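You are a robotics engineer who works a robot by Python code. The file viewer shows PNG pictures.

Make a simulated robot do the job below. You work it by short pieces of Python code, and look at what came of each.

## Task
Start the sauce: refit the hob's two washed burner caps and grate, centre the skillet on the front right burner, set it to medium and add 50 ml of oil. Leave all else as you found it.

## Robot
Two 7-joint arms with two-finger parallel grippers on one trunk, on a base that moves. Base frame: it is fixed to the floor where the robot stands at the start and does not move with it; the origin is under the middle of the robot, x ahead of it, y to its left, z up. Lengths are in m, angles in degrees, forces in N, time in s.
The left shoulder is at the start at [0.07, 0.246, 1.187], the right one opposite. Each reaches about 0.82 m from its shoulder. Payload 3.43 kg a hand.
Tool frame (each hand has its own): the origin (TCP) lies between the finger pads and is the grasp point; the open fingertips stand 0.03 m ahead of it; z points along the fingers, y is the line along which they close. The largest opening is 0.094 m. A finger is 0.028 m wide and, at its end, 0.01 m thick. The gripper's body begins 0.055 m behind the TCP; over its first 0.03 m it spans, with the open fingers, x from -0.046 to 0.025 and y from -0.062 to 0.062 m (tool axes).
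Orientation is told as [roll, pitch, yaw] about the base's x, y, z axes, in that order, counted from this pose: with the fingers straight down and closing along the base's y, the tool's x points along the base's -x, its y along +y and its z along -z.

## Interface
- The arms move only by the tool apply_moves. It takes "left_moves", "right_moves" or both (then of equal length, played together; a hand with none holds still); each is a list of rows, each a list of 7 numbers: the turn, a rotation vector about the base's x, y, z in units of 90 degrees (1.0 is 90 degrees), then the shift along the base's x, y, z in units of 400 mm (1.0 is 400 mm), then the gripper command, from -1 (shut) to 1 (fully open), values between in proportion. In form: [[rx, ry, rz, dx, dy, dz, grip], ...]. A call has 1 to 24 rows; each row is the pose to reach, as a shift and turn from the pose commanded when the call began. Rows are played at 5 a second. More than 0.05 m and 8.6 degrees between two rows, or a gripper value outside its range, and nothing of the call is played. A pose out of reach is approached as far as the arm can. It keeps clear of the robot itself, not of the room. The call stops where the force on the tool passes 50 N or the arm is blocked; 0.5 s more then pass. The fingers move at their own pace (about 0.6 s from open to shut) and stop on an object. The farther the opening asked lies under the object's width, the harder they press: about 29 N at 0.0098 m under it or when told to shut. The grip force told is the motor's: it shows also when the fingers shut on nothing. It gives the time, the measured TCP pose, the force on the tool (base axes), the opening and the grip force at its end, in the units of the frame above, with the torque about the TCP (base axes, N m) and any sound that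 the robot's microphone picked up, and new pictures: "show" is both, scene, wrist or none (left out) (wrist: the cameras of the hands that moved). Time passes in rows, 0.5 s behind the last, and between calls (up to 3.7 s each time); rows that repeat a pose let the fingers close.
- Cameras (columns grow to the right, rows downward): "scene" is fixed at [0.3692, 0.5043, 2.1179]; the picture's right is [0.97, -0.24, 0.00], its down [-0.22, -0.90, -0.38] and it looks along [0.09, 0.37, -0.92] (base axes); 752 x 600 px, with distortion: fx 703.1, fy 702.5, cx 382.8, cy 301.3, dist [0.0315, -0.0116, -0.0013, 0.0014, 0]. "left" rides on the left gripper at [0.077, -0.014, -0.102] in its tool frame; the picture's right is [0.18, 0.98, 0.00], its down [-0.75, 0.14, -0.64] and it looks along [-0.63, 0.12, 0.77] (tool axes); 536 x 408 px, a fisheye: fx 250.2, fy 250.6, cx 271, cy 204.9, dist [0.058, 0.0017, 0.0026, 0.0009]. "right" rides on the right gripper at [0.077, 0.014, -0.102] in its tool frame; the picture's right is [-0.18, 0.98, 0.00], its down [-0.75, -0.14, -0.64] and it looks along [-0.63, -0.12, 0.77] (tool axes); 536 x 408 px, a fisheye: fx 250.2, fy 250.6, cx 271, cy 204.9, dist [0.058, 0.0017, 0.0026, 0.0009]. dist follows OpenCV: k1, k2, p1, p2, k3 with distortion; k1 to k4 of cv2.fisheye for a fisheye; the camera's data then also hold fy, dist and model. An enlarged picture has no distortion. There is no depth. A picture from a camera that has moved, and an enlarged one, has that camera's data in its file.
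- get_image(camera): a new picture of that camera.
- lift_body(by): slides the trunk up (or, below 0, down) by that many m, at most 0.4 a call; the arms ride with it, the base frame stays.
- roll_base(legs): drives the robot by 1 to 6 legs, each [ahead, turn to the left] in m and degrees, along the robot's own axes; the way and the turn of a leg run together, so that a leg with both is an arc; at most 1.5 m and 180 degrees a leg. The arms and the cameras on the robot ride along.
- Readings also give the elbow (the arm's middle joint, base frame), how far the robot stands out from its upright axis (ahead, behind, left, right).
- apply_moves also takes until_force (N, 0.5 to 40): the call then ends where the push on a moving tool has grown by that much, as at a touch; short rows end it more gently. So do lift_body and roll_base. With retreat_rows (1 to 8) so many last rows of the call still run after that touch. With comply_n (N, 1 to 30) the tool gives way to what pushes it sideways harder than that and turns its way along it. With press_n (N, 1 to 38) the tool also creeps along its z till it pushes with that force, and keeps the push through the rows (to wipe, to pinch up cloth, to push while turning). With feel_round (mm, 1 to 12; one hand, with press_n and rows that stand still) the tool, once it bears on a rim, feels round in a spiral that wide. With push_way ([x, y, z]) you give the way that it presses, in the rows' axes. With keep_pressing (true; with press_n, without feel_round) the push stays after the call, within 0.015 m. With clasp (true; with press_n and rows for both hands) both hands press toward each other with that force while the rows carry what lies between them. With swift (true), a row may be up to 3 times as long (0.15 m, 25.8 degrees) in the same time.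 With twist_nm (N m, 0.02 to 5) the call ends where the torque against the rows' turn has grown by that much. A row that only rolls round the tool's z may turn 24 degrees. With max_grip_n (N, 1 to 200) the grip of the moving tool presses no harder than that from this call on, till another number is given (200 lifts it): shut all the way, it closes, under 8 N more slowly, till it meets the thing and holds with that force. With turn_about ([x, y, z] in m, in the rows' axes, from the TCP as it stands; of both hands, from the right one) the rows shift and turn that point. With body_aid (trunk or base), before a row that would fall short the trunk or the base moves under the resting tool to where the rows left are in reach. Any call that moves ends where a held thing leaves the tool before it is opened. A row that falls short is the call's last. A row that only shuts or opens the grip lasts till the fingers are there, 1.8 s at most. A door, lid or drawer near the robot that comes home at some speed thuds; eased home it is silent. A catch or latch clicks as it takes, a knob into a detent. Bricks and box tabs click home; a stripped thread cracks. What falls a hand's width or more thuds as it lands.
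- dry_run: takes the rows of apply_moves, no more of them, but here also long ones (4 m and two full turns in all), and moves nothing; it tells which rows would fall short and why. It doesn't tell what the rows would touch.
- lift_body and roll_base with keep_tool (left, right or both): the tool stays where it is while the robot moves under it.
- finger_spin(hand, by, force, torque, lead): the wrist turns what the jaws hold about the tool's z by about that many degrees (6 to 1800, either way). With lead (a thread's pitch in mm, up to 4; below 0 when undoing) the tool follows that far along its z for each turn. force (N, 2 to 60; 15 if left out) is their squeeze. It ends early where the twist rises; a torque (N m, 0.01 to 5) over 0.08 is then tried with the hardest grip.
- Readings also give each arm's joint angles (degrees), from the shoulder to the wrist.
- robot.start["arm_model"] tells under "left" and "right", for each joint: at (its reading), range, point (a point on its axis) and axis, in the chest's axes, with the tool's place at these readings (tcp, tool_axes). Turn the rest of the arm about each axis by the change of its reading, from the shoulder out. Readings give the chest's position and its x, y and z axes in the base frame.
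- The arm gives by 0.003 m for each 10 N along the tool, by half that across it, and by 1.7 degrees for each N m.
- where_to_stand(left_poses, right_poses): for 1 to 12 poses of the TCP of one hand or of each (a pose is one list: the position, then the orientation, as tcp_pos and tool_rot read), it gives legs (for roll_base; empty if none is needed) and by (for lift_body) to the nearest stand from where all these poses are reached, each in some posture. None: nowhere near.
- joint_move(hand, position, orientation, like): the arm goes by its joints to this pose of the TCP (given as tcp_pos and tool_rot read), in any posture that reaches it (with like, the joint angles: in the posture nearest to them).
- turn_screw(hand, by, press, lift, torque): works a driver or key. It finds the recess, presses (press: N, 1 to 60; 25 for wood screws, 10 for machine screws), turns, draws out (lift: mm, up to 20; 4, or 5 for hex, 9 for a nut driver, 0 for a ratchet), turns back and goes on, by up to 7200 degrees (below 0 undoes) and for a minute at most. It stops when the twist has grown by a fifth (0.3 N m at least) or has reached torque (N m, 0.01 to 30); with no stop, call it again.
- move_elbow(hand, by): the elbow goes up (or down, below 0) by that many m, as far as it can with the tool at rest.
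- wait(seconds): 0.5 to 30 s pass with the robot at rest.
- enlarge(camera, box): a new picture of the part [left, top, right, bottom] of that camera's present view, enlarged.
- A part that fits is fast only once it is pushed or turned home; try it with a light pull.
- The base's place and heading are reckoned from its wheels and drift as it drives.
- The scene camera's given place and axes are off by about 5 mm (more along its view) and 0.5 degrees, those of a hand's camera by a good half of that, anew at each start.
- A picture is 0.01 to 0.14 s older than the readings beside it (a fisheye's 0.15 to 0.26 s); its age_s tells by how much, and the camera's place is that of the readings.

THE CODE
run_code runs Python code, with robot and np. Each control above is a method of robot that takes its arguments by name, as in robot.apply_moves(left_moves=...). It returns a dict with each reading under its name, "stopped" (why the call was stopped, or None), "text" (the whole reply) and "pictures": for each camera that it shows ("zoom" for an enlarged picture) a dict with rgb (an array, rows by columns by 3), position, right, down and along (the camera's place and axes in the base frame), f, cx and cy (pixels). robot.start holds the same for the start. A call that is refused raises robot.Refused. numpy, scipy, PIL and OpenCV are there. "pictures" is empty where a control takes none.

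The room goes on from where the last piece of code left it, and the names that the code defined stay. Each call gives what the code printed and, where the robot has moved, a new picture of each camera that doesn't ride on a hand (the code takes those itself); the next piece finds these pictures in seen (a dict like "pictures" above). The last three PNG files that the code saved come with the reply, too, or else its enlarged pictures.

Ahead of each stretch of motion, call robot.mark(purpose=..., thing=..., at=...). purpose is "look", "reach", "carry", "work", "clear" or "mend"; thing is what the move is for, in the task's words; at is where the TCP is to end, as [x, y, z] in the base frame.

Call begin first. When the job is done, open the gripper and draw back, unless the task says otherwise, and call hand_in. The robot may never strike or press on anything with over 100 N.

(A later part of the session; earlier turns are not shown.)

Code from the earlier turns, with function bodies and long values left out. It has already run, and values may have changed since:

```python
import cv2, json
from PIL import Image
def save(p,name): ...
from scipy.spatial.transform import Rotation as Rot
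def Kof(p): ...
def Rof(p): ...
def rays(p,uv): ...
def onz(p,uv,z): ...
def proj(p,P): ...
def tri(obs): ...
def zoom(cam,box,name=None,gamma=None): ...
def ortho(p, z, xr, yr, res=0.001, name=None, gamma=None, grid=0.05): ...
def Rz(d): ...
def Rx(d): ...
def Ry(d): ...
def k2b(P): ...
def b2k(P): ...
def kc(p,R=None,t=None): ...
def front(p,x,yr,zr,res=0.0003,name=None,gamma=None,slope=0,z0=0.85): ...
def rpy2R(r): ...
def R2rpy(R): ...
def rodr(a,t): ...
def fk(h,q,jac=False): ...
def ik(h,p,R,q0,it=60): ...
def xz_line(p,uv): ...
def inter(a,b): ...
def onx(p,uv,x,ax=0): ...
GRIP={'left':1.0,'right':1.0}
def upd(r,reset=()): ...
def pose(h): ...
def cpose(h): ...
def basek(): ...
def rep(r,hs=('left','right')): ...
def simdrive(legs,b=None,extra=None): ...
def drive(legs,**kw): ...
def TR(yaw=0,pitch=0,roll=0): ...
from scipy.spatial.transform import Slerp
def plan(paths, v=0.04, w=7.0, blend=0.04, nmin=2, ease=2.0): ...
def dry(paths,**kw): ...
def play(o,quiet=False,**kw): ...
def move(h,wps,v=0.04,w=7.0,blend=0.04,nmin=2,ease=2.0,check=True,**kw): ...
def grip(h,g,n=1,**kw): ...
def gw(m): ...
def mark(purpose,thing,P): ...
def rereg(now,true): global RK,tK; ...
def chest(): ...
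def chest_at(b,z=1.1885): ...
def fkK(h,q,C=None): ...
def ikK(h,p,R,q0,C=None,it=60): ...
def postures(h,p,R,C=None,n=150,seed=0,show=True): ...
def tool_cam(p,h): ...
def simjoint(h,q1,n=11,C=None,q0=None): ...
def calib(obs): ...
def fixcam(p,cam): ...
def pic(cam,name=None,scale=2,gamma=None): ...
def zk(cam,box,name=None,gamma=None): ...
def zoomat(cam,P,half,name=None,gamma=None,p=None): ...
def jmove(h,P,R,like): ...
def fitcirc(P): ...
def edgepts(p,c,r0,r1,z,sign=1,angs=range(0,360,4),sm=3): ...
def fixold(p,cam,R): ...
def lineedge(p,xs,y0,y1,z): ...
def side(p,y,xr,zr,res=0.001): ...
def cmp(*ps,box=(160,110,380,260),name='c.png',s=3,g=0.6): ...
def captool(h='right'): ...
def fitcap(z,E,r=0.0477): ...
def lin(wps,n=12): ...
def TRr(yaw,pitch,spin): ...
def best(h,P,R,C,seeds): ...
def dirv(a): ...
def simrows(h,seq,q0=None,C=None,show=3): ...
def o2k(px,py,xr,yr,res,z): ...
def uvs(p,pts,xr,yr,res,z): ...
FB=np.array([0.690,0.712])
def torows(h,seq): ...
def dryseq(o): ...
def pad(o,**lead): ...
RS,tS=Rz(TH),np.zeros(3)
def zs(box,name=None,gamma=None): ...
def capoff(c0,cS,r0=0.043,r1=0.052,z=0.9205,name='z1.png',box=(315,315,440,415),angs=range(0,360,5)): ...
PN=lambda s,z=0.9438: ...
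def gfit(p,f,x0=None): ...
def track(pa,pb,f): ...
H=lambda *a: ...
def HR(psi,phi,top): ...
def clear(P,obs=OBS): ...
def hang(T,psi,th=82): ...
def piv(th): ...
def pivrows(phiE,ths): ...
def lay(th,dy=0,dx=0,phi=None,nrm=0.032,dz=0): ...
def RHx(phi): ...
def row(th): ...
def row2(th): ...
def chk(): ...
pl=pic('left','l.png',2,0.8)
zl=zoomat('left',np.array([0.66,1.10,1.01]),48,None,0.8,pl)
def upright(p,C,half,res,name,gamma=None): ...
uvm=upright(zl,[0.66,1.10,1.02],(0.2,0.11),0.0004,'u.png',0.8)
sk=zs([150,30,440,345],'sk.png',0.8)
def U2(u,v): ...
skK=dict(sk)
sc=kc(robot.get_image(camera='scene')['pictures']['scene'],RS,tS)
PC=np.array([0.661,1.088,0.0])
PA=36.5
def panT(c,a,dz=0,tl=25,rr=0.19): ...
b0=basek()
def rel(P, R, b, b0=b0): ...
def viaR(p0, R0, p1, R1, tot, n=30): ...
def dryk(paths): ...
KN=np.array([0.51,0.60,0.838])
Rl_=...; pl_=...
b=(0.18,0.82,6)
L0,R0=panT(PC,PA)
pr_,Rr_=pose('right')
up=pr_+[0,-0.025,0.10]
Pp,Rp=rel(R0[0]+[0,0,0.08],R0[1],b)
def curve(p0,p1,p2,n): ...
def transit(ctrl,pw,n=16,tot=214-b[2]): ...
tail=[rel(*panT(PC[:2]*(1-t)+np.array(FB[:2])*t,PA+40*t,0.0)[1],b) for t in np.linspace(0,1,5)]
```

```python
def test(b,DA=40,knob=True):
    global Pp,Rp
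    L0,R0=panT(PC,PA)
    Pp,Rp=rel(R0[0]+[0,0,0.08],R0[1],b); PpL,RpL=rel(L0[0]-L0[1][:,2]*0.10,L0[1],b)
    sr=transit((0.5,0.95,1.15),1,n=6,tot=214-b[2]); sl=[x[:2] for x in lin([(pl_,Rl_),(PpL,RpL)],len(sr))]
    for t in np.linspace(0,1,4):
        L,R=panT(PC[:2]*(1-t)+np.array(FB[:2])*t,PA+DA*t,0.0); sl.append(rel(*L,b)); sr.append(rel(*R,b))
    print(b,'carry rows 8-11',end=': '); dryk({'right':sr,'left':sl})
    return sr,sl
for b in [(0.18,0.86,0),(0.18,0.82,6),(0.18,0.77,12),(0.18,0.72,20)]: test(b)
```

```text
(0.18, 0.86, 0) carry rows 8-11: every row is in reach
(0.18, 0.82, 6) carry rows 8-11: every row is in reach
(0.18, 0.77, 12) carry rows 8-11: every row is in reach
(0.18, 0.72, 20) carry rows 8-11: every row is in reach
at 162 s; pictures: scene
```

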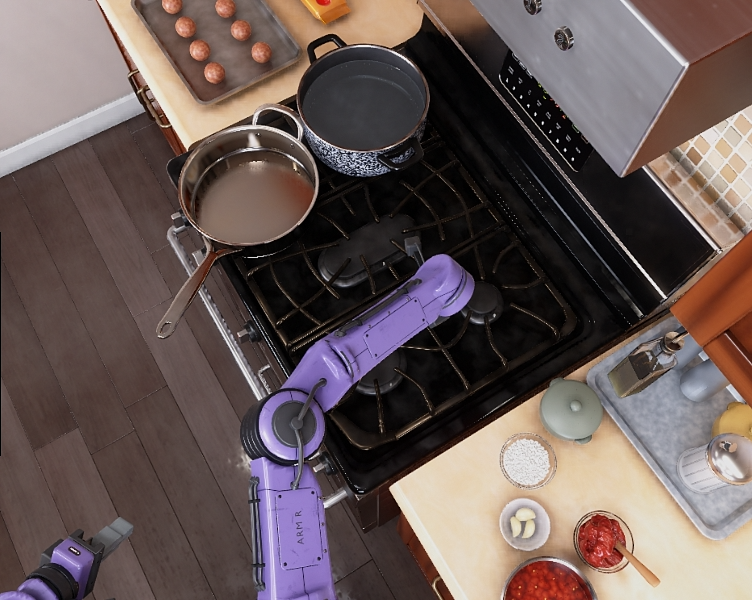

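```python
for b in [(0.18,0.86,0),(0.18,0.82,6),(0.18,0.77,12),(0.18,0.82,15),(0.18,0.72,20)]:
    C=chest_at(b); L0,R0=panT(PC,PA); L1,R1=panT(FB,PA+40)
    Pp,Rp=rel(R0[0]+[0,0,0.08],R0[1],b)
    PpS=Pp; Pp=np.array([0.30,0.80,1.1]); sr=transit((0.6,0.95,1.15),1,n=3,tot=214-b[2])+[rel(*R1,b)]
    for top in(False,True):
        Rk=HR(0,90,top); Pk=KN+[-0.008,0,0]
        s=[rel([0.55,0.45,1.02],HR(0,45,False)@Rz(-90 if top else -45),b),rel(Pk+[-0.03,-0.05,0.03],Rk,b),rel(Pk,Rk,b),rel(Pk,Rx(-80)@Rk,b),rel(Pk,Rx(-160)@Rk,b)]
        sl=[(np.array([-0.15,0.8,1.1]),Rl_)]*(len(sr)+len(s))
        print(b,'top',top,'knob rows 8-10',end=': '); dryk({'right':sr+s,'left':sl})
    Ro=HR(-12.7,68,True); Po=np.array([1.045,0.455,1.05])
    s=[rel([0.80,0.50,1.1],HR(0,45,False)@Rz(-130),b),rel(Po,Ro,b)]
    print('   oil',end=': '); dryk({'right':sr+s})
```

```text
(0.18, 0.86, 0) top False knob rows 8-10: right hand would fall short: row 6, 7, 8, 9, 10 (row 6: joint 4 at its end (1 is at the shoulder); short by 0.022 m and 18.0 degrees; another posture of the arm reaches the last pose; with body_aid the robot looks for a place from which the rows are in reach)
(0.18, 0.86, 0) top True knob rows 8-10: right hand would fall short: row 6, 7 (row 6: joint 4 at its end (1 is at the shoulder); short by 0.035 m and 36.0 degrees; another posture of the arm reaches the last pose; with body_aid the robot looks for a place from which the rows are in reach)
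   oil: right hand would fall short: row 7 (row 7: the arm is stretched; short by 0.007 m and 3.0 degrees; no clear posture reaches the last pose from here; it does with the base 0.1 m ahead and 0.0 to the left; with body_aid the robot looks for a place from which the rows are in reach)
(0.18, 0.82, 6) top False knob rows 8-10: right hand would fall short: row 6, 7, 8, 9, 10 (row 6: joint 4 at its end (1 is at the shoulder); short by 0.048 m and 37.0 degrees; another posture of the arm reaches the last pose; with body_aid the robot looks for a place from which the rows are in reach)
(0.18, 0.82, 6) top True knob rows 8-10: right hand would fall short: row 6, 7, 10 (row 6: joint 4 at its end (1 is at the shoulder); short by 0.06 m and 55.0 degrees; another posture of the arm reaches the last pose; with body_aid the robot looks for a place from which the rows are in reach)
   oil: every row is in reach
(0.18, 0.77, 12) top False knob rows 8-10: right hand would fall short: row 6, 7, 8, 9, 10 (row 6: joint 4 at its end (1 is at the shoulder); short by 0.069 m and 57.0 degrees; another posture of the arm reaches the last pose; with body_aid the robot looks for a place from which the rows are in reach)
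(0.18, 0.77, 12) top True knob rows 8-10: right hand would fall short: row 6, 7, 10 (row 6: joint 4 at its end (1 is at the shoulder); short by 0.078 m and 73.0 degrees; another posture of the arm reaches the last pose; with body_aid the robot looks for a place from which the rows are in reach)
   oil: every row is in reach
(0.18, 0.82, 15) top False knob rows 8-10: right hand would fall short: row 6, 7, 8, 9, 10 (row 6: joint 4 at its end (1 is at the shoulder); short by 0.065 m and 48.0 degrees; another posture of the arm reaches the last pose; with body_aid the robot looks for a place from which the rows are in reach)
(0.18, 0.82, 15) top True knob rows 8-10: right hand would fall short: row 6, 7 (row 6: joint 4 at its end (1 is at the shoulder); short by 0.076 m and 69.0 degrees; another posture of the arm reaches the last pose; with body_aid the robot looks for a place from which the rows are in reach)
   oil: every row is in reach
(0.18, 0.72, 20) top False knob rows 8-10: right hand would fall short: row 6, 7, 8, 9, 10 (row 6: joint 4 at its end (1 is at the shoulder); short by 0.089 m and 69.0 degrees; another posture of the arm reaches the last pose; with body_aid the robot looks for a place from which the rows are in reach)
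(0.18, 0.72, 20) top True knob rows 8-10: right hand would fall short: row 6, 7, 10 (row 6: joint 4 at its end (1 is at the shoulder); short by 0.094 m and 80.0 degrees; another posture of the arm reaches the last pose; with body_aid the robot looks for a place from which the rows are in reach)
   oil: every row is in reach
at 162 s; pictures: scene
```

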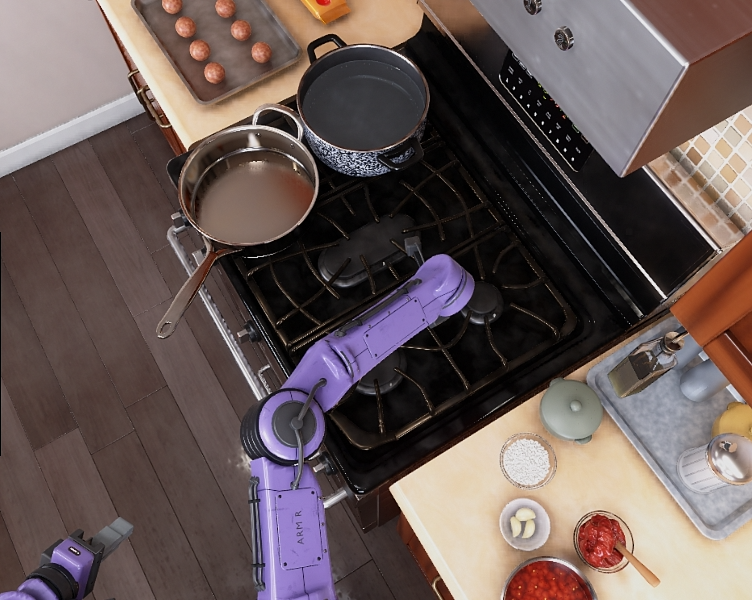

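```python
import glob,os
pics={k:v for k,v in list(globals().items()) if isinstance(v,dict) and 'rgb' in v and np.asarray(v['rgb']).shape[:2]==(408,536)}
print(len(pics)); 
ims=[]
for k,v in pics.items():
    im=np.asarray(v['rgb']).astype(np.uint8).copy(); im=cv2.resize(im,(321,244)); cv2.putText(im,k,(5,20),0,0.7,(0,255,0),2); ims.append(im)
while len(ims)%5: ims.append(np.zeros_like(ims[0]))
Image.fromarray(np.vstack([np.hstack(ims[i:i+5]) for i in range(0,len(ims),5)])).save('all.png')
print(robot.start['stands out'] if 'stands out' in robot.start else None)
```

```text
56
[0.535, 0.272, 0.539, 0.312]
at 162 s; pictures: none, as the robot has not moved
```

View /tmp

```text
4.0K	/tmp
```

```python
print(os.getcwd())
ims2=[cv2.resize(i,(214,163)) for i in ims[:56]]
Image.fromarray(np.vstack([np.hstack(ims2[i:i+7]) for i in range(0,28,7)])).save('all1.png')
Image.fromarray(np.vstack([np.hstack(ims2[i:i+7]) for i in range(28,56,7)])).save('all2.png')
```

```text
/workdir/runs/start0
at 162 s; pictures: all1.png, all2.png
```

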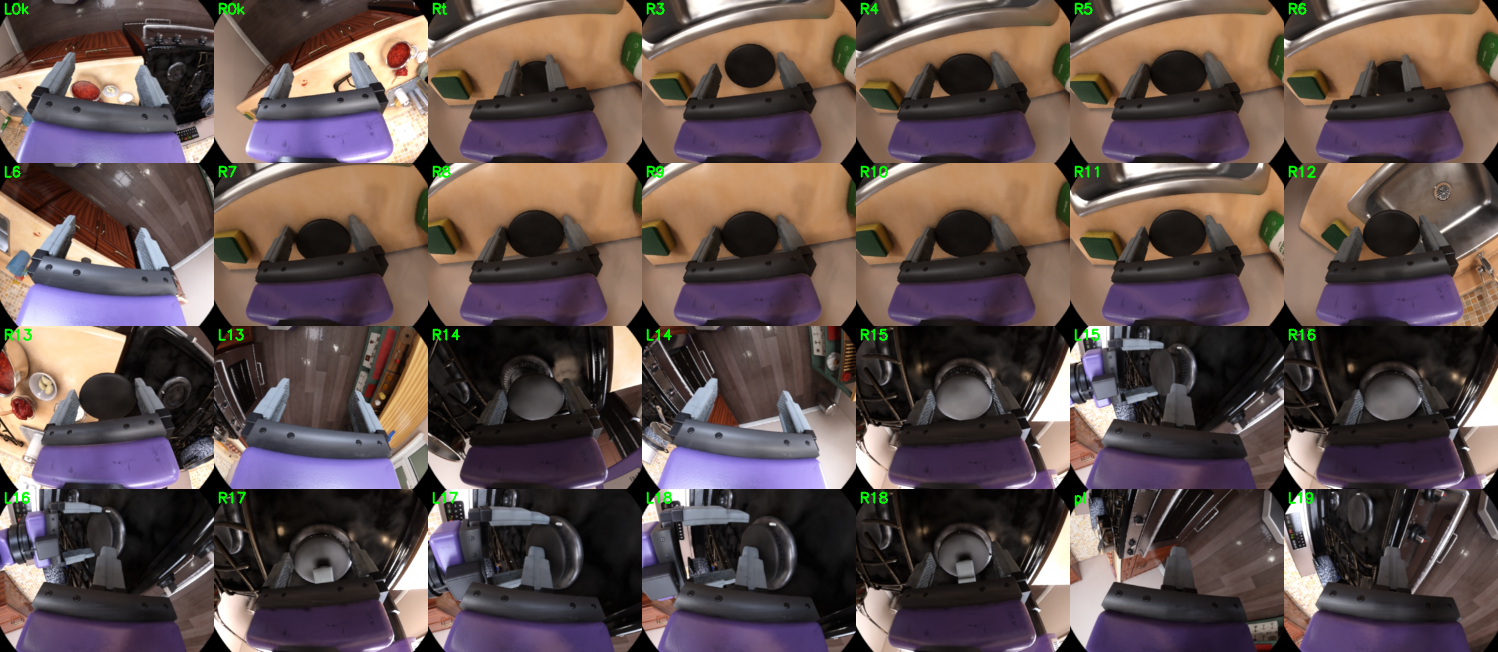

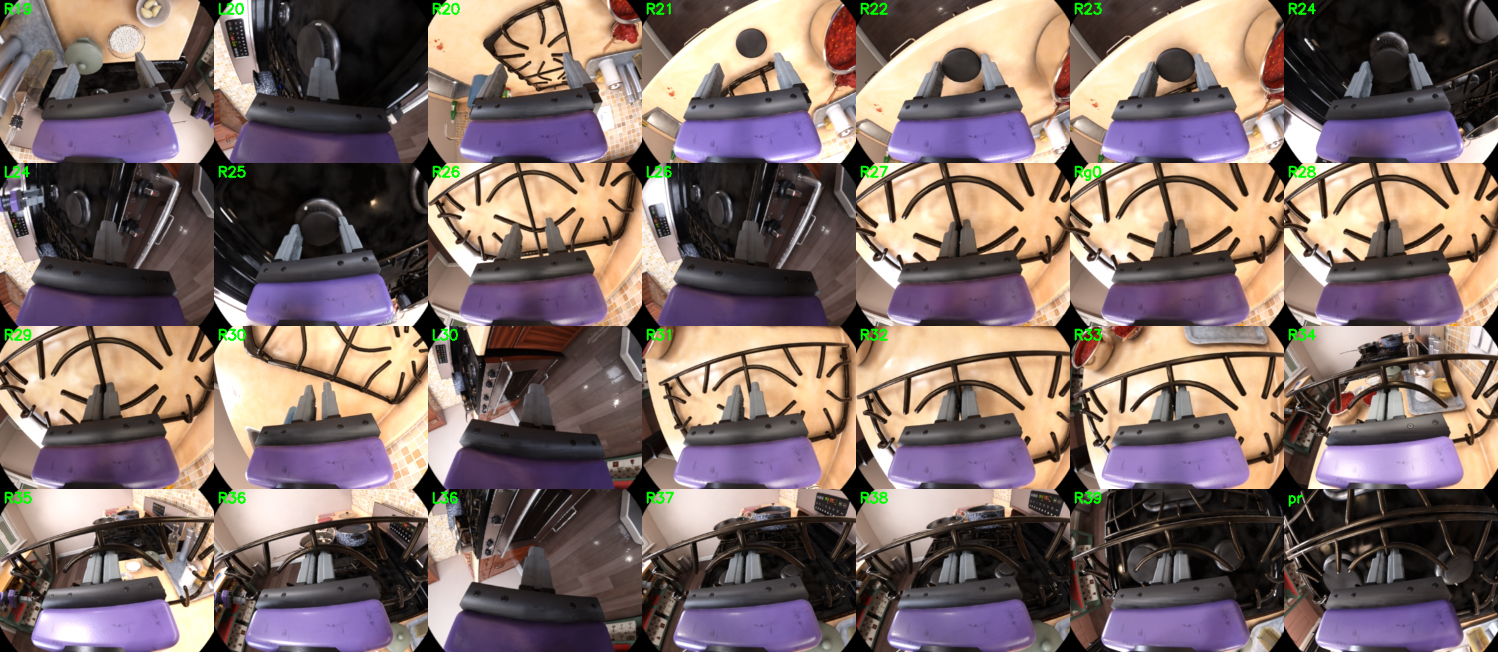

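```python
print('base corners',[onz(pl,uv,z).round(3) for uv in [(482,75),(510,132)] for z in (0.1,0.25)])
p,R=cpose('right')
mark('clear','grate',p+[0,-0.02,0.10])
g=gw(0.017)
seq=[(p+[-0.001,0,-0.001],R,g),(p+[-0.001,0,-0.001],R,g),(p+[-0.001,-0.002,0.0],R,g),(p+[-0.001,-0.009,0.012],R,g),(p+[-0.001,-0.016,0.035],R,g),(p+[-0.004,-0.018,0.065],Rz(3)@R,gw(0.03)),(p+[-0.012,-0.012,0.09],Rz(8)@R,gw(0.04))]
r=play({'right':seq}); upd(r,('right',))
chk()
R40=pic('right','r.png',2,0.7)
```

```text
base corners [array([0.246, 0.516, 0.1  ]), array([0.236, 0.524, 0.25 ]), array([0.048, 0.537, 0.1  ]), array([0.069, 0.542, 0.25 ])]
t 165.2 stopped: None | base K [ 0.1433  0.2745 90.3823] chest z 1.1891
  * right joints allow a turn about the tool's z of [50.0, -310.0]
  * stops so far 1
  right K [0.7997 0.7338 1.0359] rpy [ -2.4  13.9 -82. ] F [-1.18  0.22  0.  ] M [0.017 0.037 0.   ] gap 0.0398 gf 0.1
     q [110.2, 15.1, -74.4, 69.9, 107.3, -96.4, 119.1] elbow [0.4937 0.605  1.276 ]
at 165 s; pictures: scene, o12.png, r.png
```

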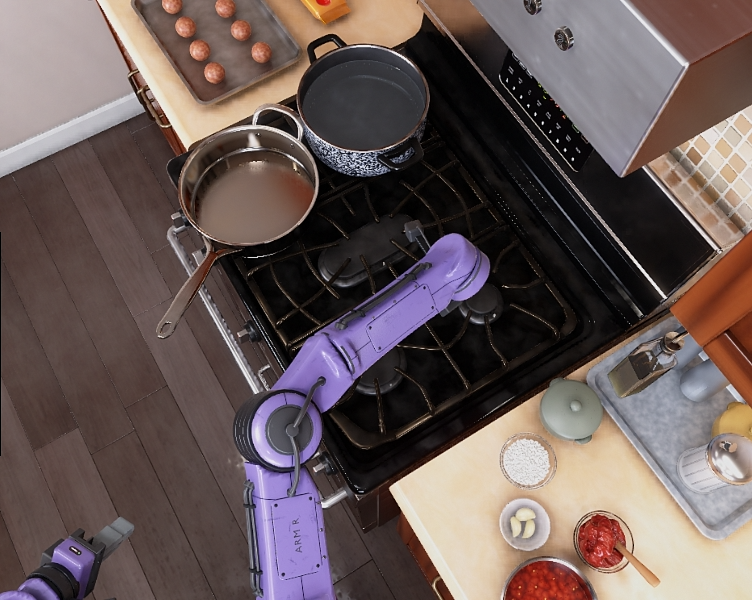

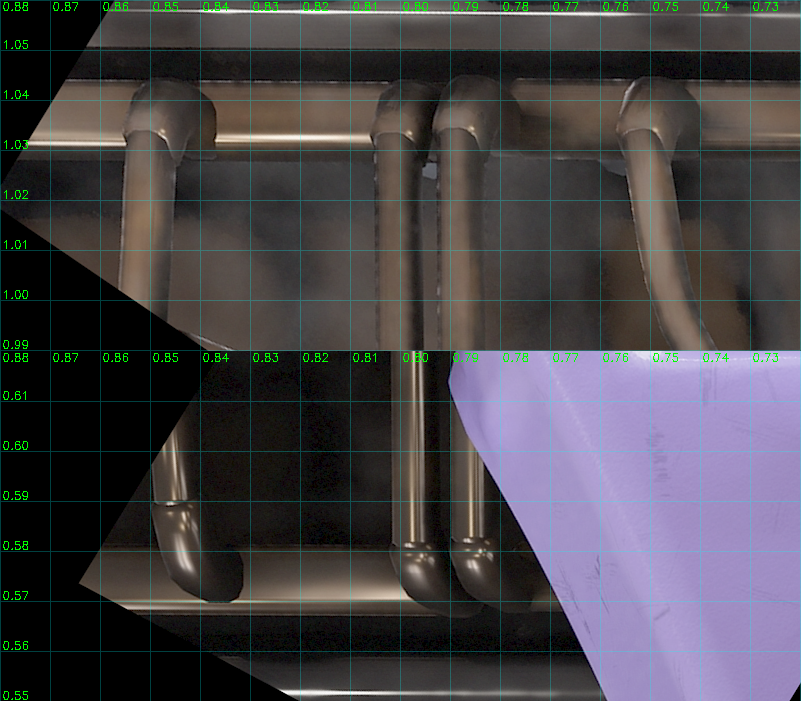

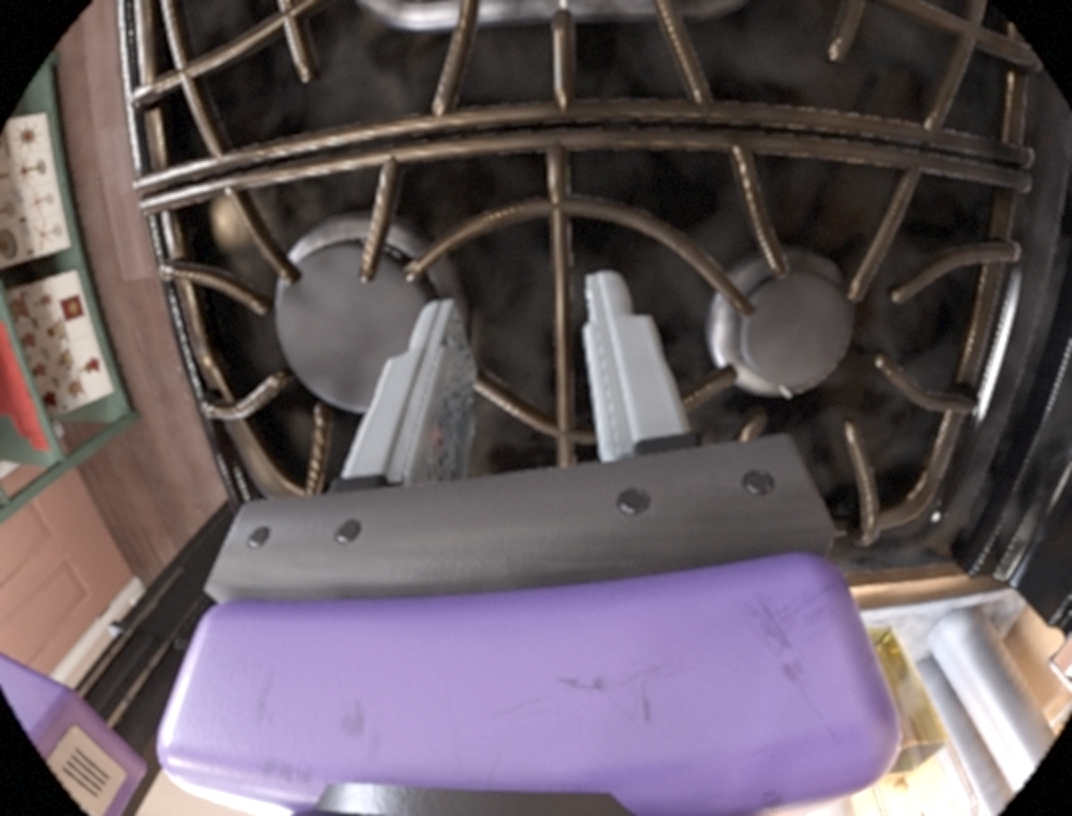

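```python
R40=pic('right')
Zs40=zoomat('right',np.array([0.921,0.711,0.915]),50,'z1.png',0.6,R40)
Zl40=zoomat('right',np.array([0.690,0.712,0.915]),62,'z2.png',0.6,R40)
b=(0.17,0.82,6); L0,R0=panT(PC,PA)
Pp,Rp=rel(R0[0]+[0,0,0.085],R0[1],b); PpL,RpL=rel(L0[0]-L0[1][:,2]*0.10,L0[1],b)
def bez(P,s):
    P=[np.array(p,float) for p in P]
    while len(P)>1: P=[a*(1-s)+c*s for a,c in zip(P[:-1],P[1:])]
    return P[0]
def prof(N,e=2.5):
    k=np.arange(N)+0.5; sp=np.minimum(1,np.minimum(k,N-k)/e); return np.cumsum(sp)/sp.sum()
def bezrows(P,R0,R1,tot,g0,g1,N,e=2.5):
    ss=np.linspace(0,1,400); Q=np.array([bez(P,s) for s in ss]); L=np.r_[0,np.cumsum(np.linalg.norm(np.diff(Q,axis=0),axis=1))]
    sl=Slerp([0,1],Rot.from_matrix([R0,Rz(-tot)@R1])); out=[]
    for s in np.clip(prof(N,e),0,1):
        out.append((bez(P,np.interp(s*L[-1],L,ss)),Rz(tot*s)@sl(s).as_matrix(),g0+(g1-g0)*s))
    return out
def steps(h,seq):
    s=[cpose(h)]+[x[:2] for x in seq]
    return max(np.linalg.norm(a[0]-c[0]) for a,c in zip(s[:-1],s[1:])),max(np.degrees(Rot.from_matrix(a[1]@c[1].T).magnitude()) for a,c in zip(s[:-1],s[1:]))
p,R=cpose('right'); N=28
sr=bezrows([p,(0.72,0.82,1.15),(0.35,0.88,1.13),Pp],R,Rp,203,GRIP['right'],gw(0.06),N)
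p,R=cpose('left')
sl=bezrows([p,(0.05,0.80,1.06),PpL],R,RpL,0,-1,gw(0.036),20); sl=sl+[sl[-1]]*(N-len(sl))
print(steps('right',sr),steps('left',sl))
o={'right':sr,'left':sl}; dryseq(o); _=simrows('right',sr,show=4)
```

```text
(np.float64(0.03334465010367104), np.float64(7.93354494320674)) (np.float64(0.024749175435197085), np.float64(5.91724461795923))
dry 28 rows: every row is in reach
0 [0.796 0.737 1.04 ] q [111.  14. -75.  70. 107. -97. 118.] elbow [0.493 0.604 1.278] wrist [0.812 0.694 1.225] e 0.000
4 [0.703 0.786 1.095] q [ 116.    3.  -73.   71.  105. -107.  107.] elbow [0.434 0.608 1.307] wrist [0.732 0.759 1.281] e 0.000
8 [0.574 0.807 1.119] q [ 123.  -15.  -66.   80.   98. -109.   89.] elbow [0.344 0.593 1.333] wrist [0.606 0.801 1.306] e 0.000
12 [0.441 0.802 1.126] q [147. -15. -26.  89.  59. -88.  75.] elbow [0.331 0.52  1.413] wrist [0.465 0.811 1.314] e 0.000
16 [0.311 0.775 1.126] q [158. -15.  -1.  95.  42. -81.  66.] elbow [0.319 0.477 1.438] wrist [0.321 0.789 1.315] e 0.000
20 [0.186 0.728 1.122] q [163. -15.  22.  97.  31. -76.  58.] elbow [0.308 0.454 1.445] wrist [0.187 0.738 1.312] e 0.000
24 [0.071 0.661 1.117] q [160. -15.  44.  94.  17. -74.  52.] elbow [0.298 0.458 1.44 ] wrist [0.069 0.664 1.307] e 0.000
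27 [0.022 0.626 1.115] q [155. -15.  55.  91.   7. -74.  52.] elbow [0.295 0.475 1.43 ] wrist [0.022 0.626 1.305] e 0.000
at 165 s; pictures: scene, z1.png, z2.png
```

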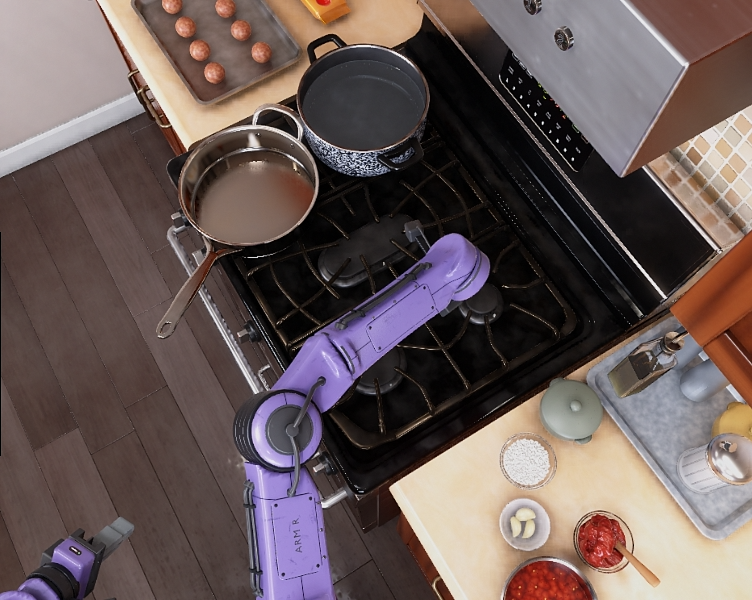

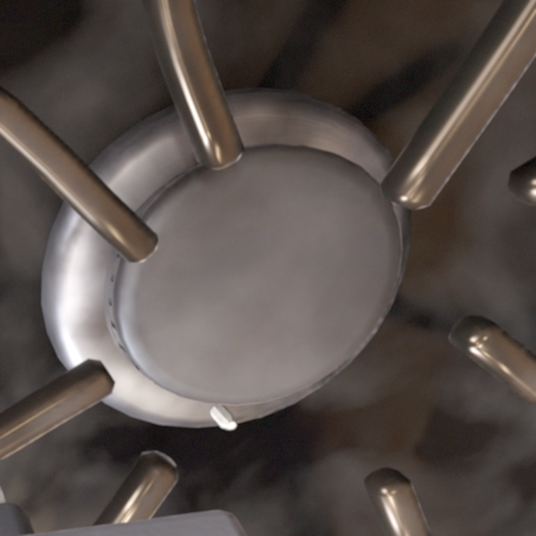

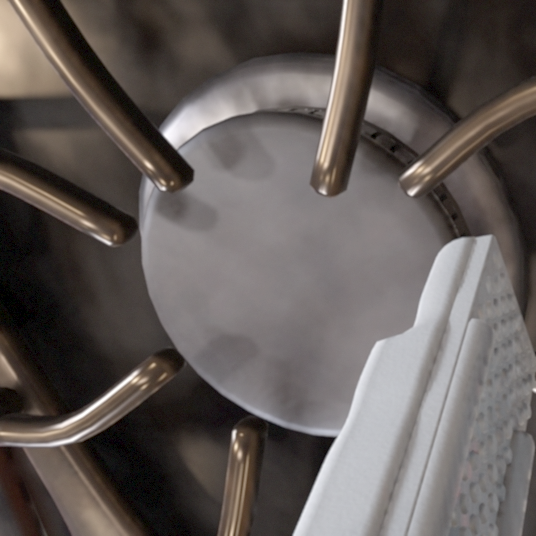

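```python
mark('reach','skillet',R0[0])
r=play({h:s[:11] for h,s in o.items()},quiet=True)
R41=pic('right','r.png',2,0.7)
Zoil41=None
if not r['stopped']:
    r=play({h:s[11:] for h,s in o.items()})
ps=zs([230,180,650,520],None,0.6)
HOB=ps
_=ortho(ps,0.94,(0.50,1.10),(0.50,0.92),0.0006,'o.png',0.6)
FBz=zs([335,325,425,405],'z.png',0.55)
KNz=zs([295,435,355,495],None,0.7)
```

```text
t 174.2 stopped: None | base K [ 0.1433  0.2745 90.3823] chest z 1.1891
  * left joints allow a turn about the tool's z of [180.0, -120.0]
  * right joints allow a turn about the tool's z of [40.0, -310.0]
  * stops so far 1
  right K [0.0245 0.6292 1.1142] rpy [  0.2  -0.1 120.9] F [-0.57 -0.3  -0.2 ] M [0.006 0.029 0.02 ] gap 0.0586 gf 0.0
     q [148.6, -10.6, 59.8, 91.4, -2.4, -76.8, 59.3] elbow [0.3144 0.5042 1.4209]
  left K [-0.1408  0.8838  1.134 ] rpy [24.6 -0.3 35.8] F [0.43 0.12 0.  ] M [ 0.01  -0.002  0.02 ] gap 0.036 gf 0.1
     q [151.2, 6.5, 7.1, 88.2, -17.9, -55.7, -19.0] elbow [-0.1285  0.509   1.4288]
at 174 s; pictures: scene, r.png, o.png, z.png
```

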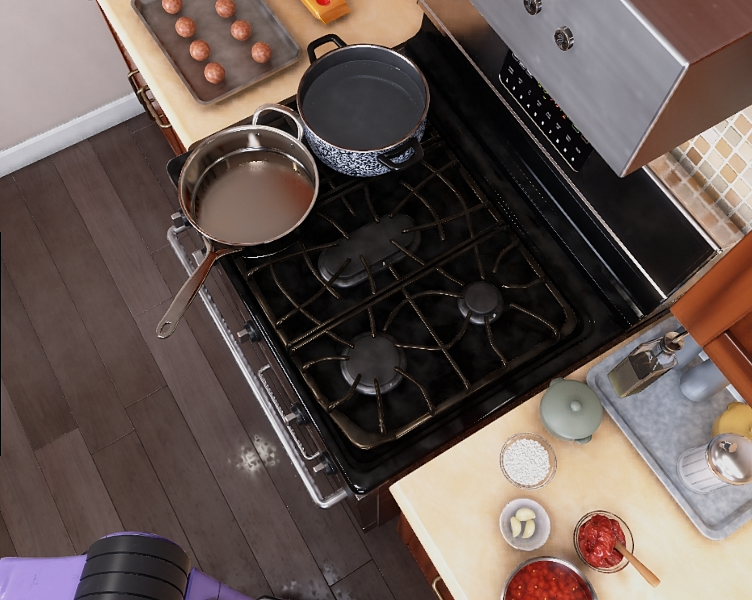

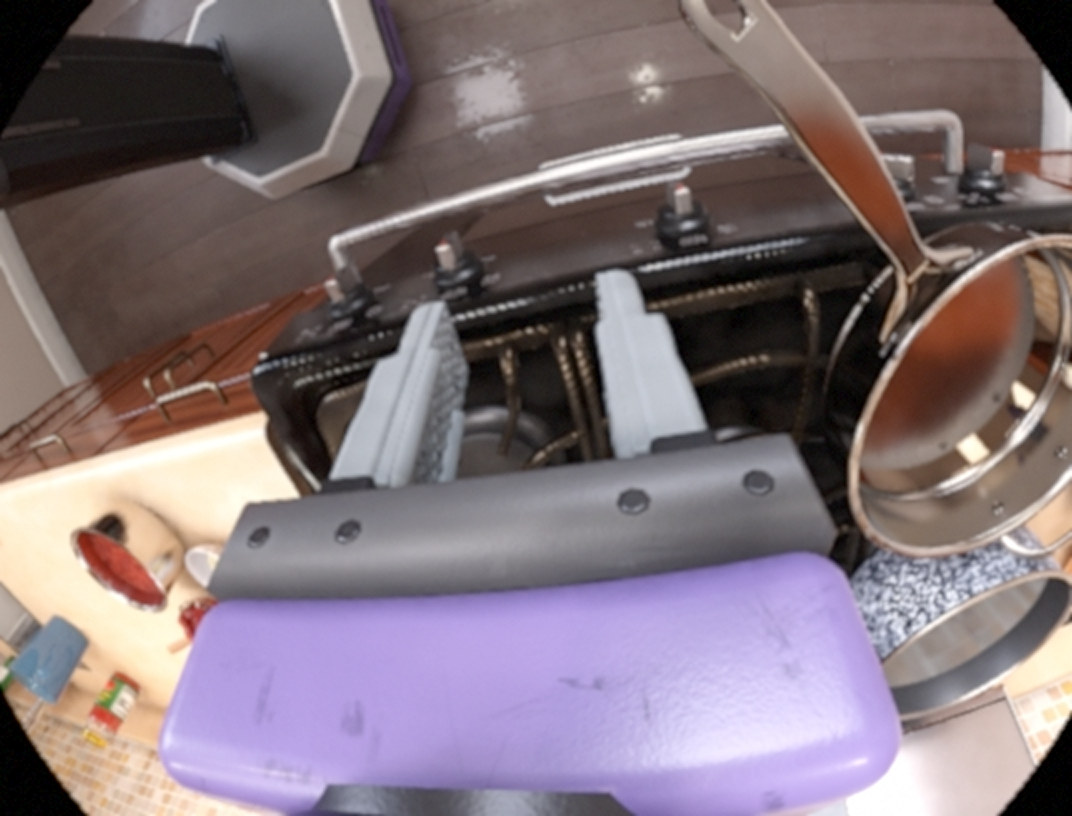

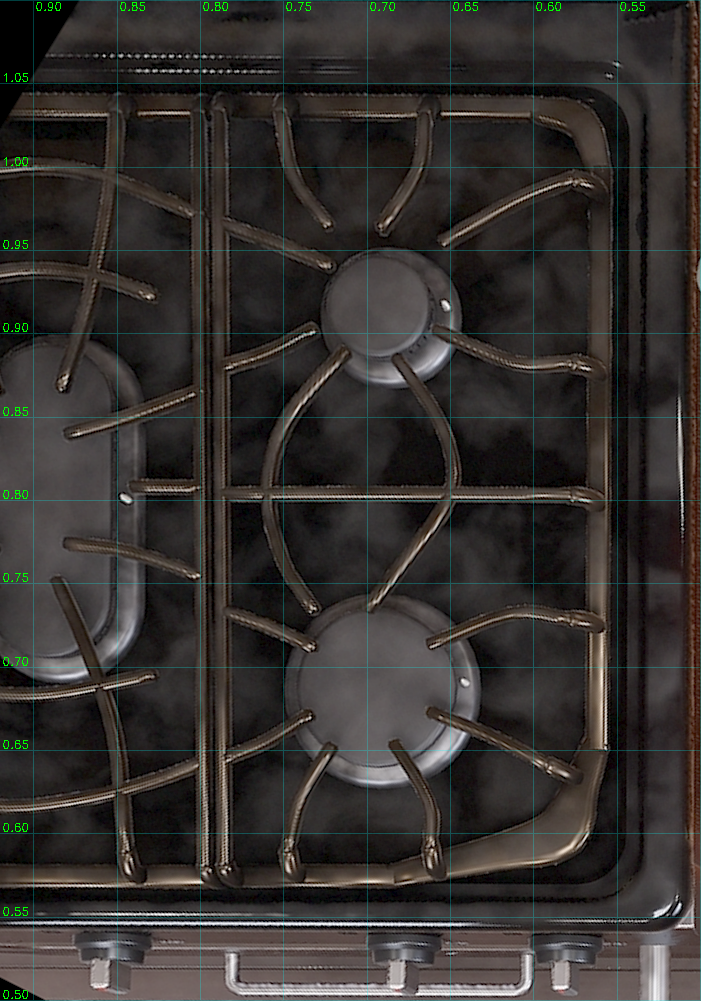

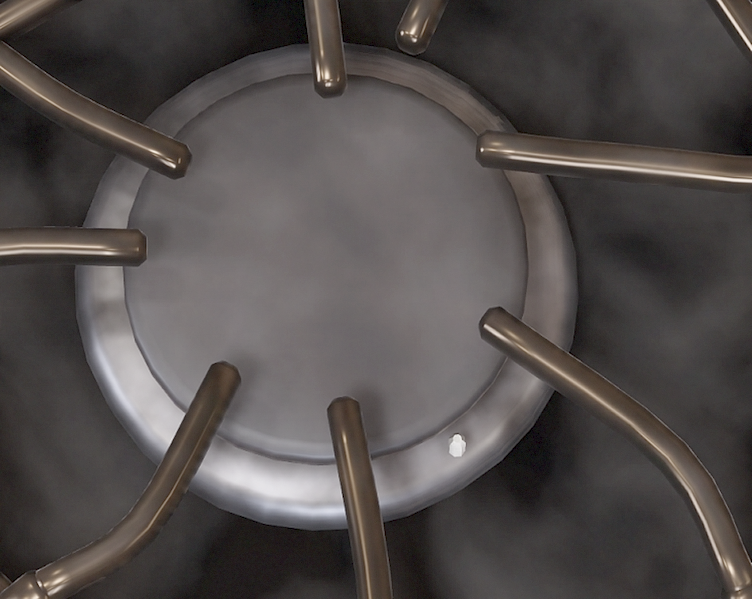

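```python
for a,l,z in [(0.15,-0.15,1.06),(0.2,-0.1,1.06),(0.24,0,1.06),(0.2,0.1,1.06),(0.1,0,1.06),(0.24,0,1.1)]:
    P=Rz(b0[2])@np.array([a,l,z])+[b0[0],b0[1],0]; print((a,l,z),2*proj(R41,P))
print('root',tri([(skK,(217,424)),(zl,U2(425,325)),(R41,H(917,262))]))
print('hole',tri([(skK,(130,566)),(R41,H(727,10))]))
tr=simdrive([(0.505,0),(0.05,-84.4)])
```

```text
(0.15, -0.15, 1.06) [-126.2733  182.3516]
(0.2, -0.1, 1.06) [-129.8129   71.8299]
(0.24, 0, 1.06) [-143.5187 -112.4178]
(0.2, 0.1, 1.06) [-191.2236 -192.5239]
(0.1, 0, 1.06) [-208.3809   29.2247]
(0.24, 0, 1.1) [-216.6045 -123.1813]
root (array([0.5387, 0.9978, 1.0117]), [0.0025, 0.0017, 0.0029])
hole (array([0.4172, 0.8979, 1.0452]), [0.0002, 0.0002])
leg end [ 0.1399  0.7795 90.3823]
leg end [0.1703 0.8135 5.9823]
left min [-0.1441  0.8888] max [0.749  1.4668] end [0.749  1.1556]
left_el min [-0.1319  0.5141] max [0.3772 1.1649] end [0.3772 1.1069]
right min [0.0211 0.6342] max [0.5117 1.1657] end [0.5117 0.9663]
right_el min [0.311  0.5092] max [0.4412 1.0092] end [0.4156 0.6656]
rsh min [0.2656 0.3512] max [0.3972 0.8511] end [0.2656 0.5761]
lsh min [-0.1065  0.3479] max [0.2143 1.0683] end [0.2143 1.0654]
c min [0.1399 0.2795] max [0.1703 0.8135] end [0.1703 0.8135]
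at 174 s; pictures: none, as the robot has not moved
```

```python
mark('reach','skillet',R0[0])
r=drive([(0.44,0)])
z=zs([0,230,300,600],'z.png',0.7)
```

```text
t 177.3 stopped: None | base K [ 0.1504  0.713  89.6823] chest z 1.188
  * stops so far 1
  left K [-0.1331  1.3252  1.1347] rpy [24.6 -0.2 35.3] F [-0.62 -0.59 -0.2 ] M [-0.012 -0.008 -0.04 ] gap 0.036 gf 0.2
     q [151.3, 6.5, 7.1, 88.3, -17.9, -55.6, -19.0] elbow [-0.1269  0.9503  1.4282]
  right K [0.027  1.0705 1.1139] rpy [  0.2  -0.1 120.3] F [0.94 0.13 0.5 ] M [-0.014 -0.018 -0.03 ] gap 0.0586 gf 0.0
     q [148.6, -10.6, 59.8, 91.4, -2.4, -76.8, 59.3] elbow [0.3142 0.9359 1.421 ]
at 177 s; pictures: scene, z.png
```

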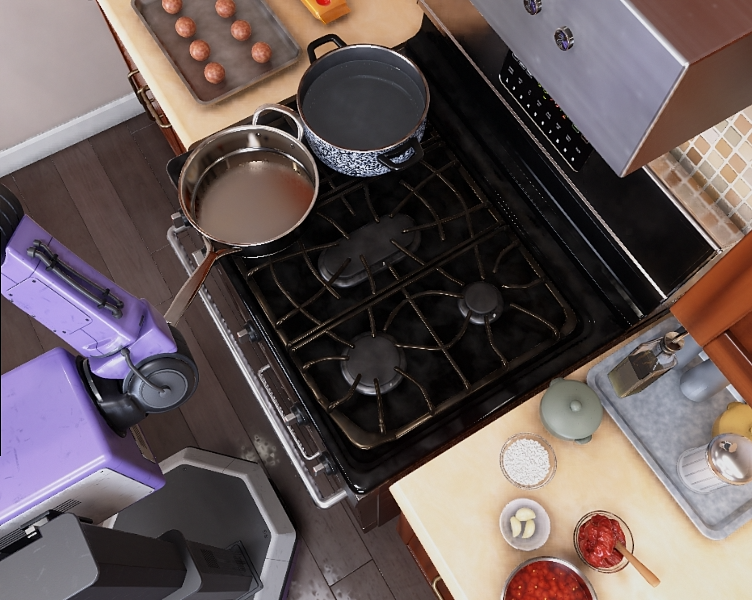

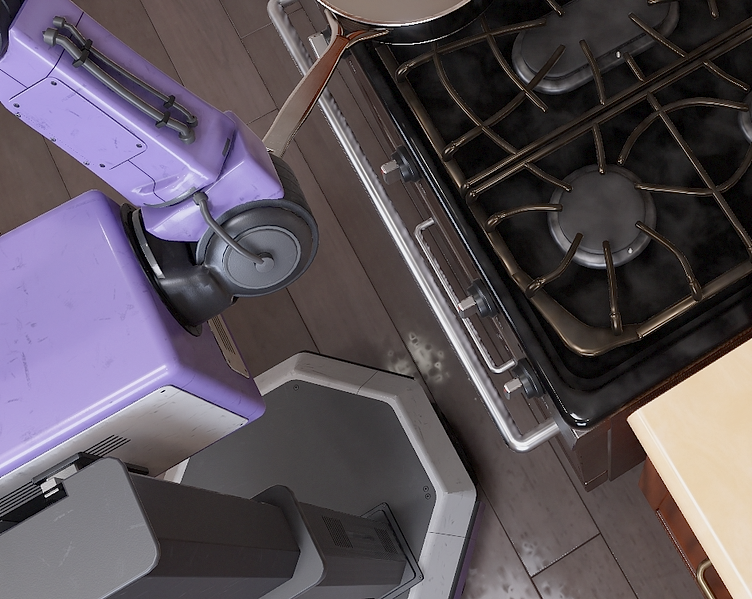

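```python
for nm,uv in dict(fr=(100,190),rr=(172,372),rrb=(263,412),vent=(248,378),sh=(262,262)).items():
    print(nm,[onz(z,uv,zz).round(3) for zz in (0.9,1.0,1.05,1.25,1.3)])
_=ortho(z,1.26,(0.15,0.55),(0.5,1.0),0.0007,'o.png',0.8)
```

```text
fr [array([0.227, 1.022, 0.9  ]), array([0.25 , 0.968, 1.   ]), array([0.261, 0.941, 1.05 ]), array([0.307, 0.834, 1.25 ]), array([0.318, 0.807, 1.3  ])]
rr [array([0.215, 0.791, 0.9  ]), array([0.239, 0.756, 1.   ]), array([0.251, 0.739, 1.05 ]), array([0.299, 0.669, 1.25 ]), array([0.311, 0.652, 1.3  ])]
rrb [array([0.28 , 0.703, 0.9  ]), array([0.298, 0.675, 1.   ]), array([0.308, 0.662, 1.05 ]), array([0.345, 0.606, 1.25 ]), array([0.354, 0.592, 1.3  ])]
vent [array([0.281, 0.743, 0.9  ]), array([0.299, 0.712, 1.   ]), array([0.309, 0.697, 1.05 ]), array([0.346, 0.635, 1.25 ]), array([0.355, 0.62 , 1.3  ])]
sh [array([0.347, 0.85 , 0.9  ]), array([0.36 , 0.811, 1.   ]), array([0.366, 0.791, 1.05 ]), array([0.393, 0.711, 1.25 ]), array([0.399, 0.691, 1.3  ])]
at 177 s; pictures: o.png
```

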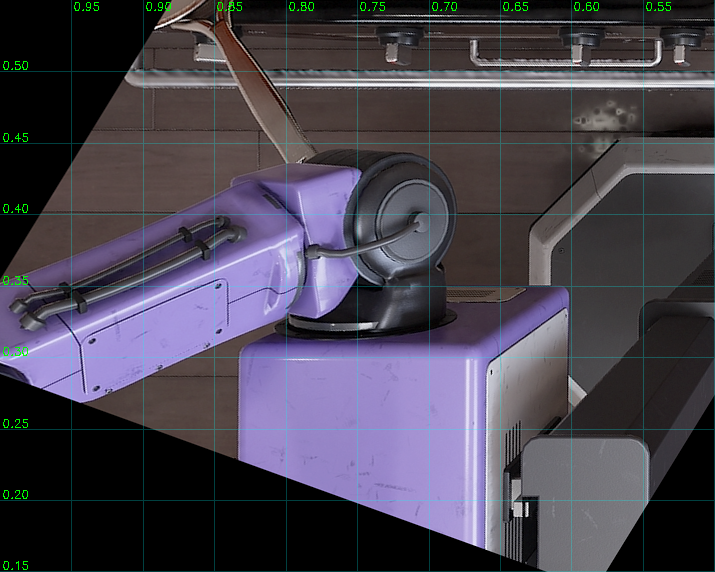

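```python
r=drive([(0.08,0),(0.035,-83.7)])
R42=pic('right','r.png',2,0.7); L42=pic('left','l.png',2,0.7)
```

```text
t 182.3 stopped: None | base K [ 0.1683  0.8219 10.0823] chest z 1.1882
  * stops so far 1
  left K [0.7215 1.2021 1.1345] rpy [ 24.7  -0.1 -44.4] F [ 0.45 -0.29 -0.1 ] M [-0.028  0.015 -0.02 ] gap 0.036 gf 0.0
     q [151.2, 6.5, 7.1, 88.3, -17.8, -55.6, -19.0] elbow [0.3546 1.128  1.4255]
  right K [0.4966 0.9988 1.1147] rpy [ 0.2 -0.1 40.8] F [-0.48 -0.93 -0.9 ] M [-0.029  0.006  0.01 ] gap 0.0586 gf 0.1
     q [148.7, -10.6, 59.8, 91.4, -2.4, -76.8, 59.3] elbow [0.4214 0.6906 1.4207]
at 182 s; pictures: scene, r.png, l.png
```

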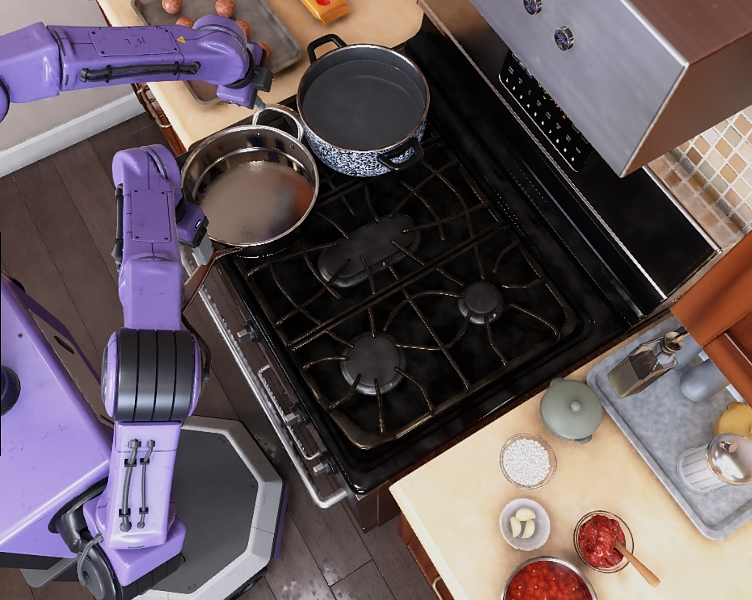

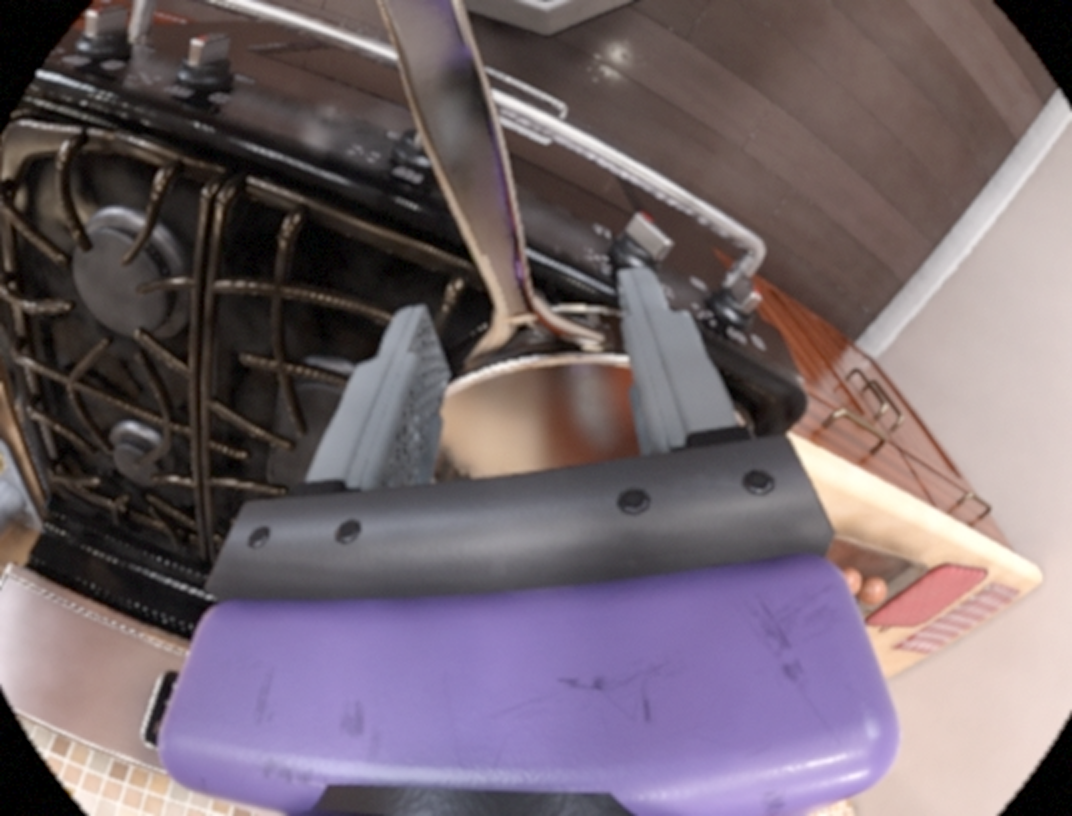

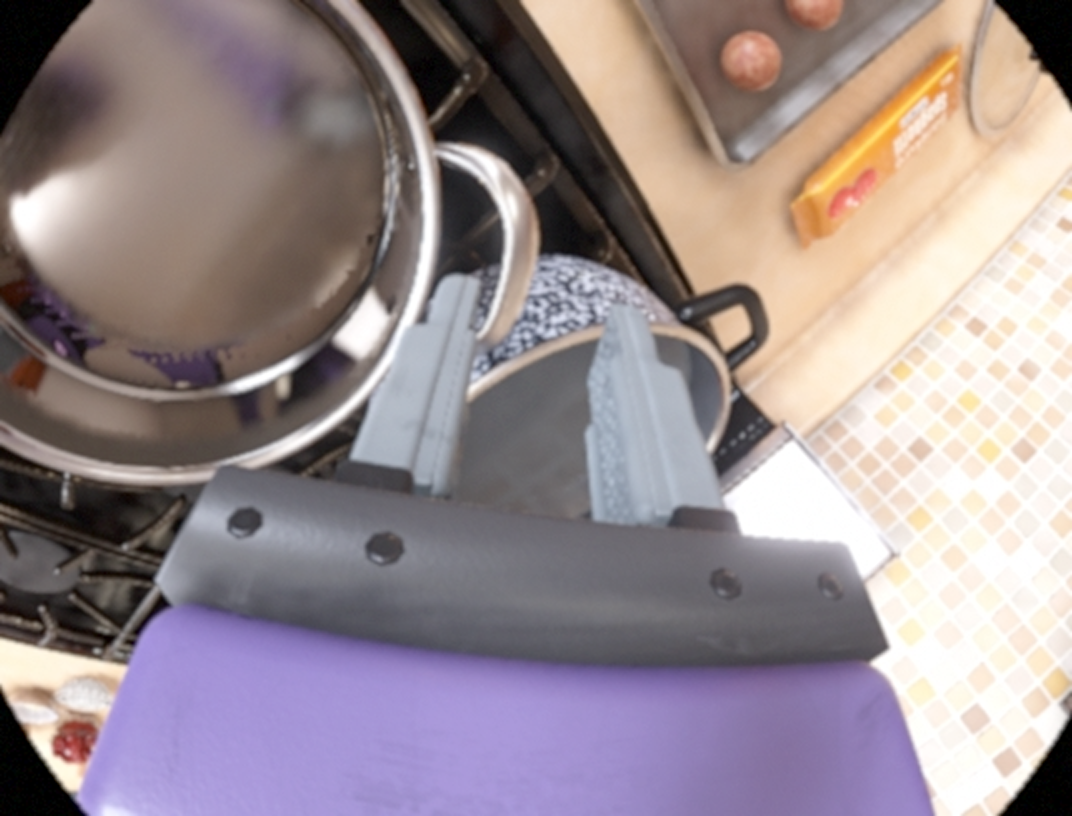

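```python
R42=pic('right'); L42=pic('left')
Zb=zk('right',[0,40,170,290],None); _=ortho(Zb,0.94,(0.52,1.08),(0.55,0.95),0.0007,'o1.png',0.6)
Zh=zk('right',[150,0,350,200],'zh.png',0.7)
Zl=zk('left',[180,50,330,200],'zl.png',0.8)
```

```text
at 182 s; pictures: o1.png, zh.png, zl.png
```

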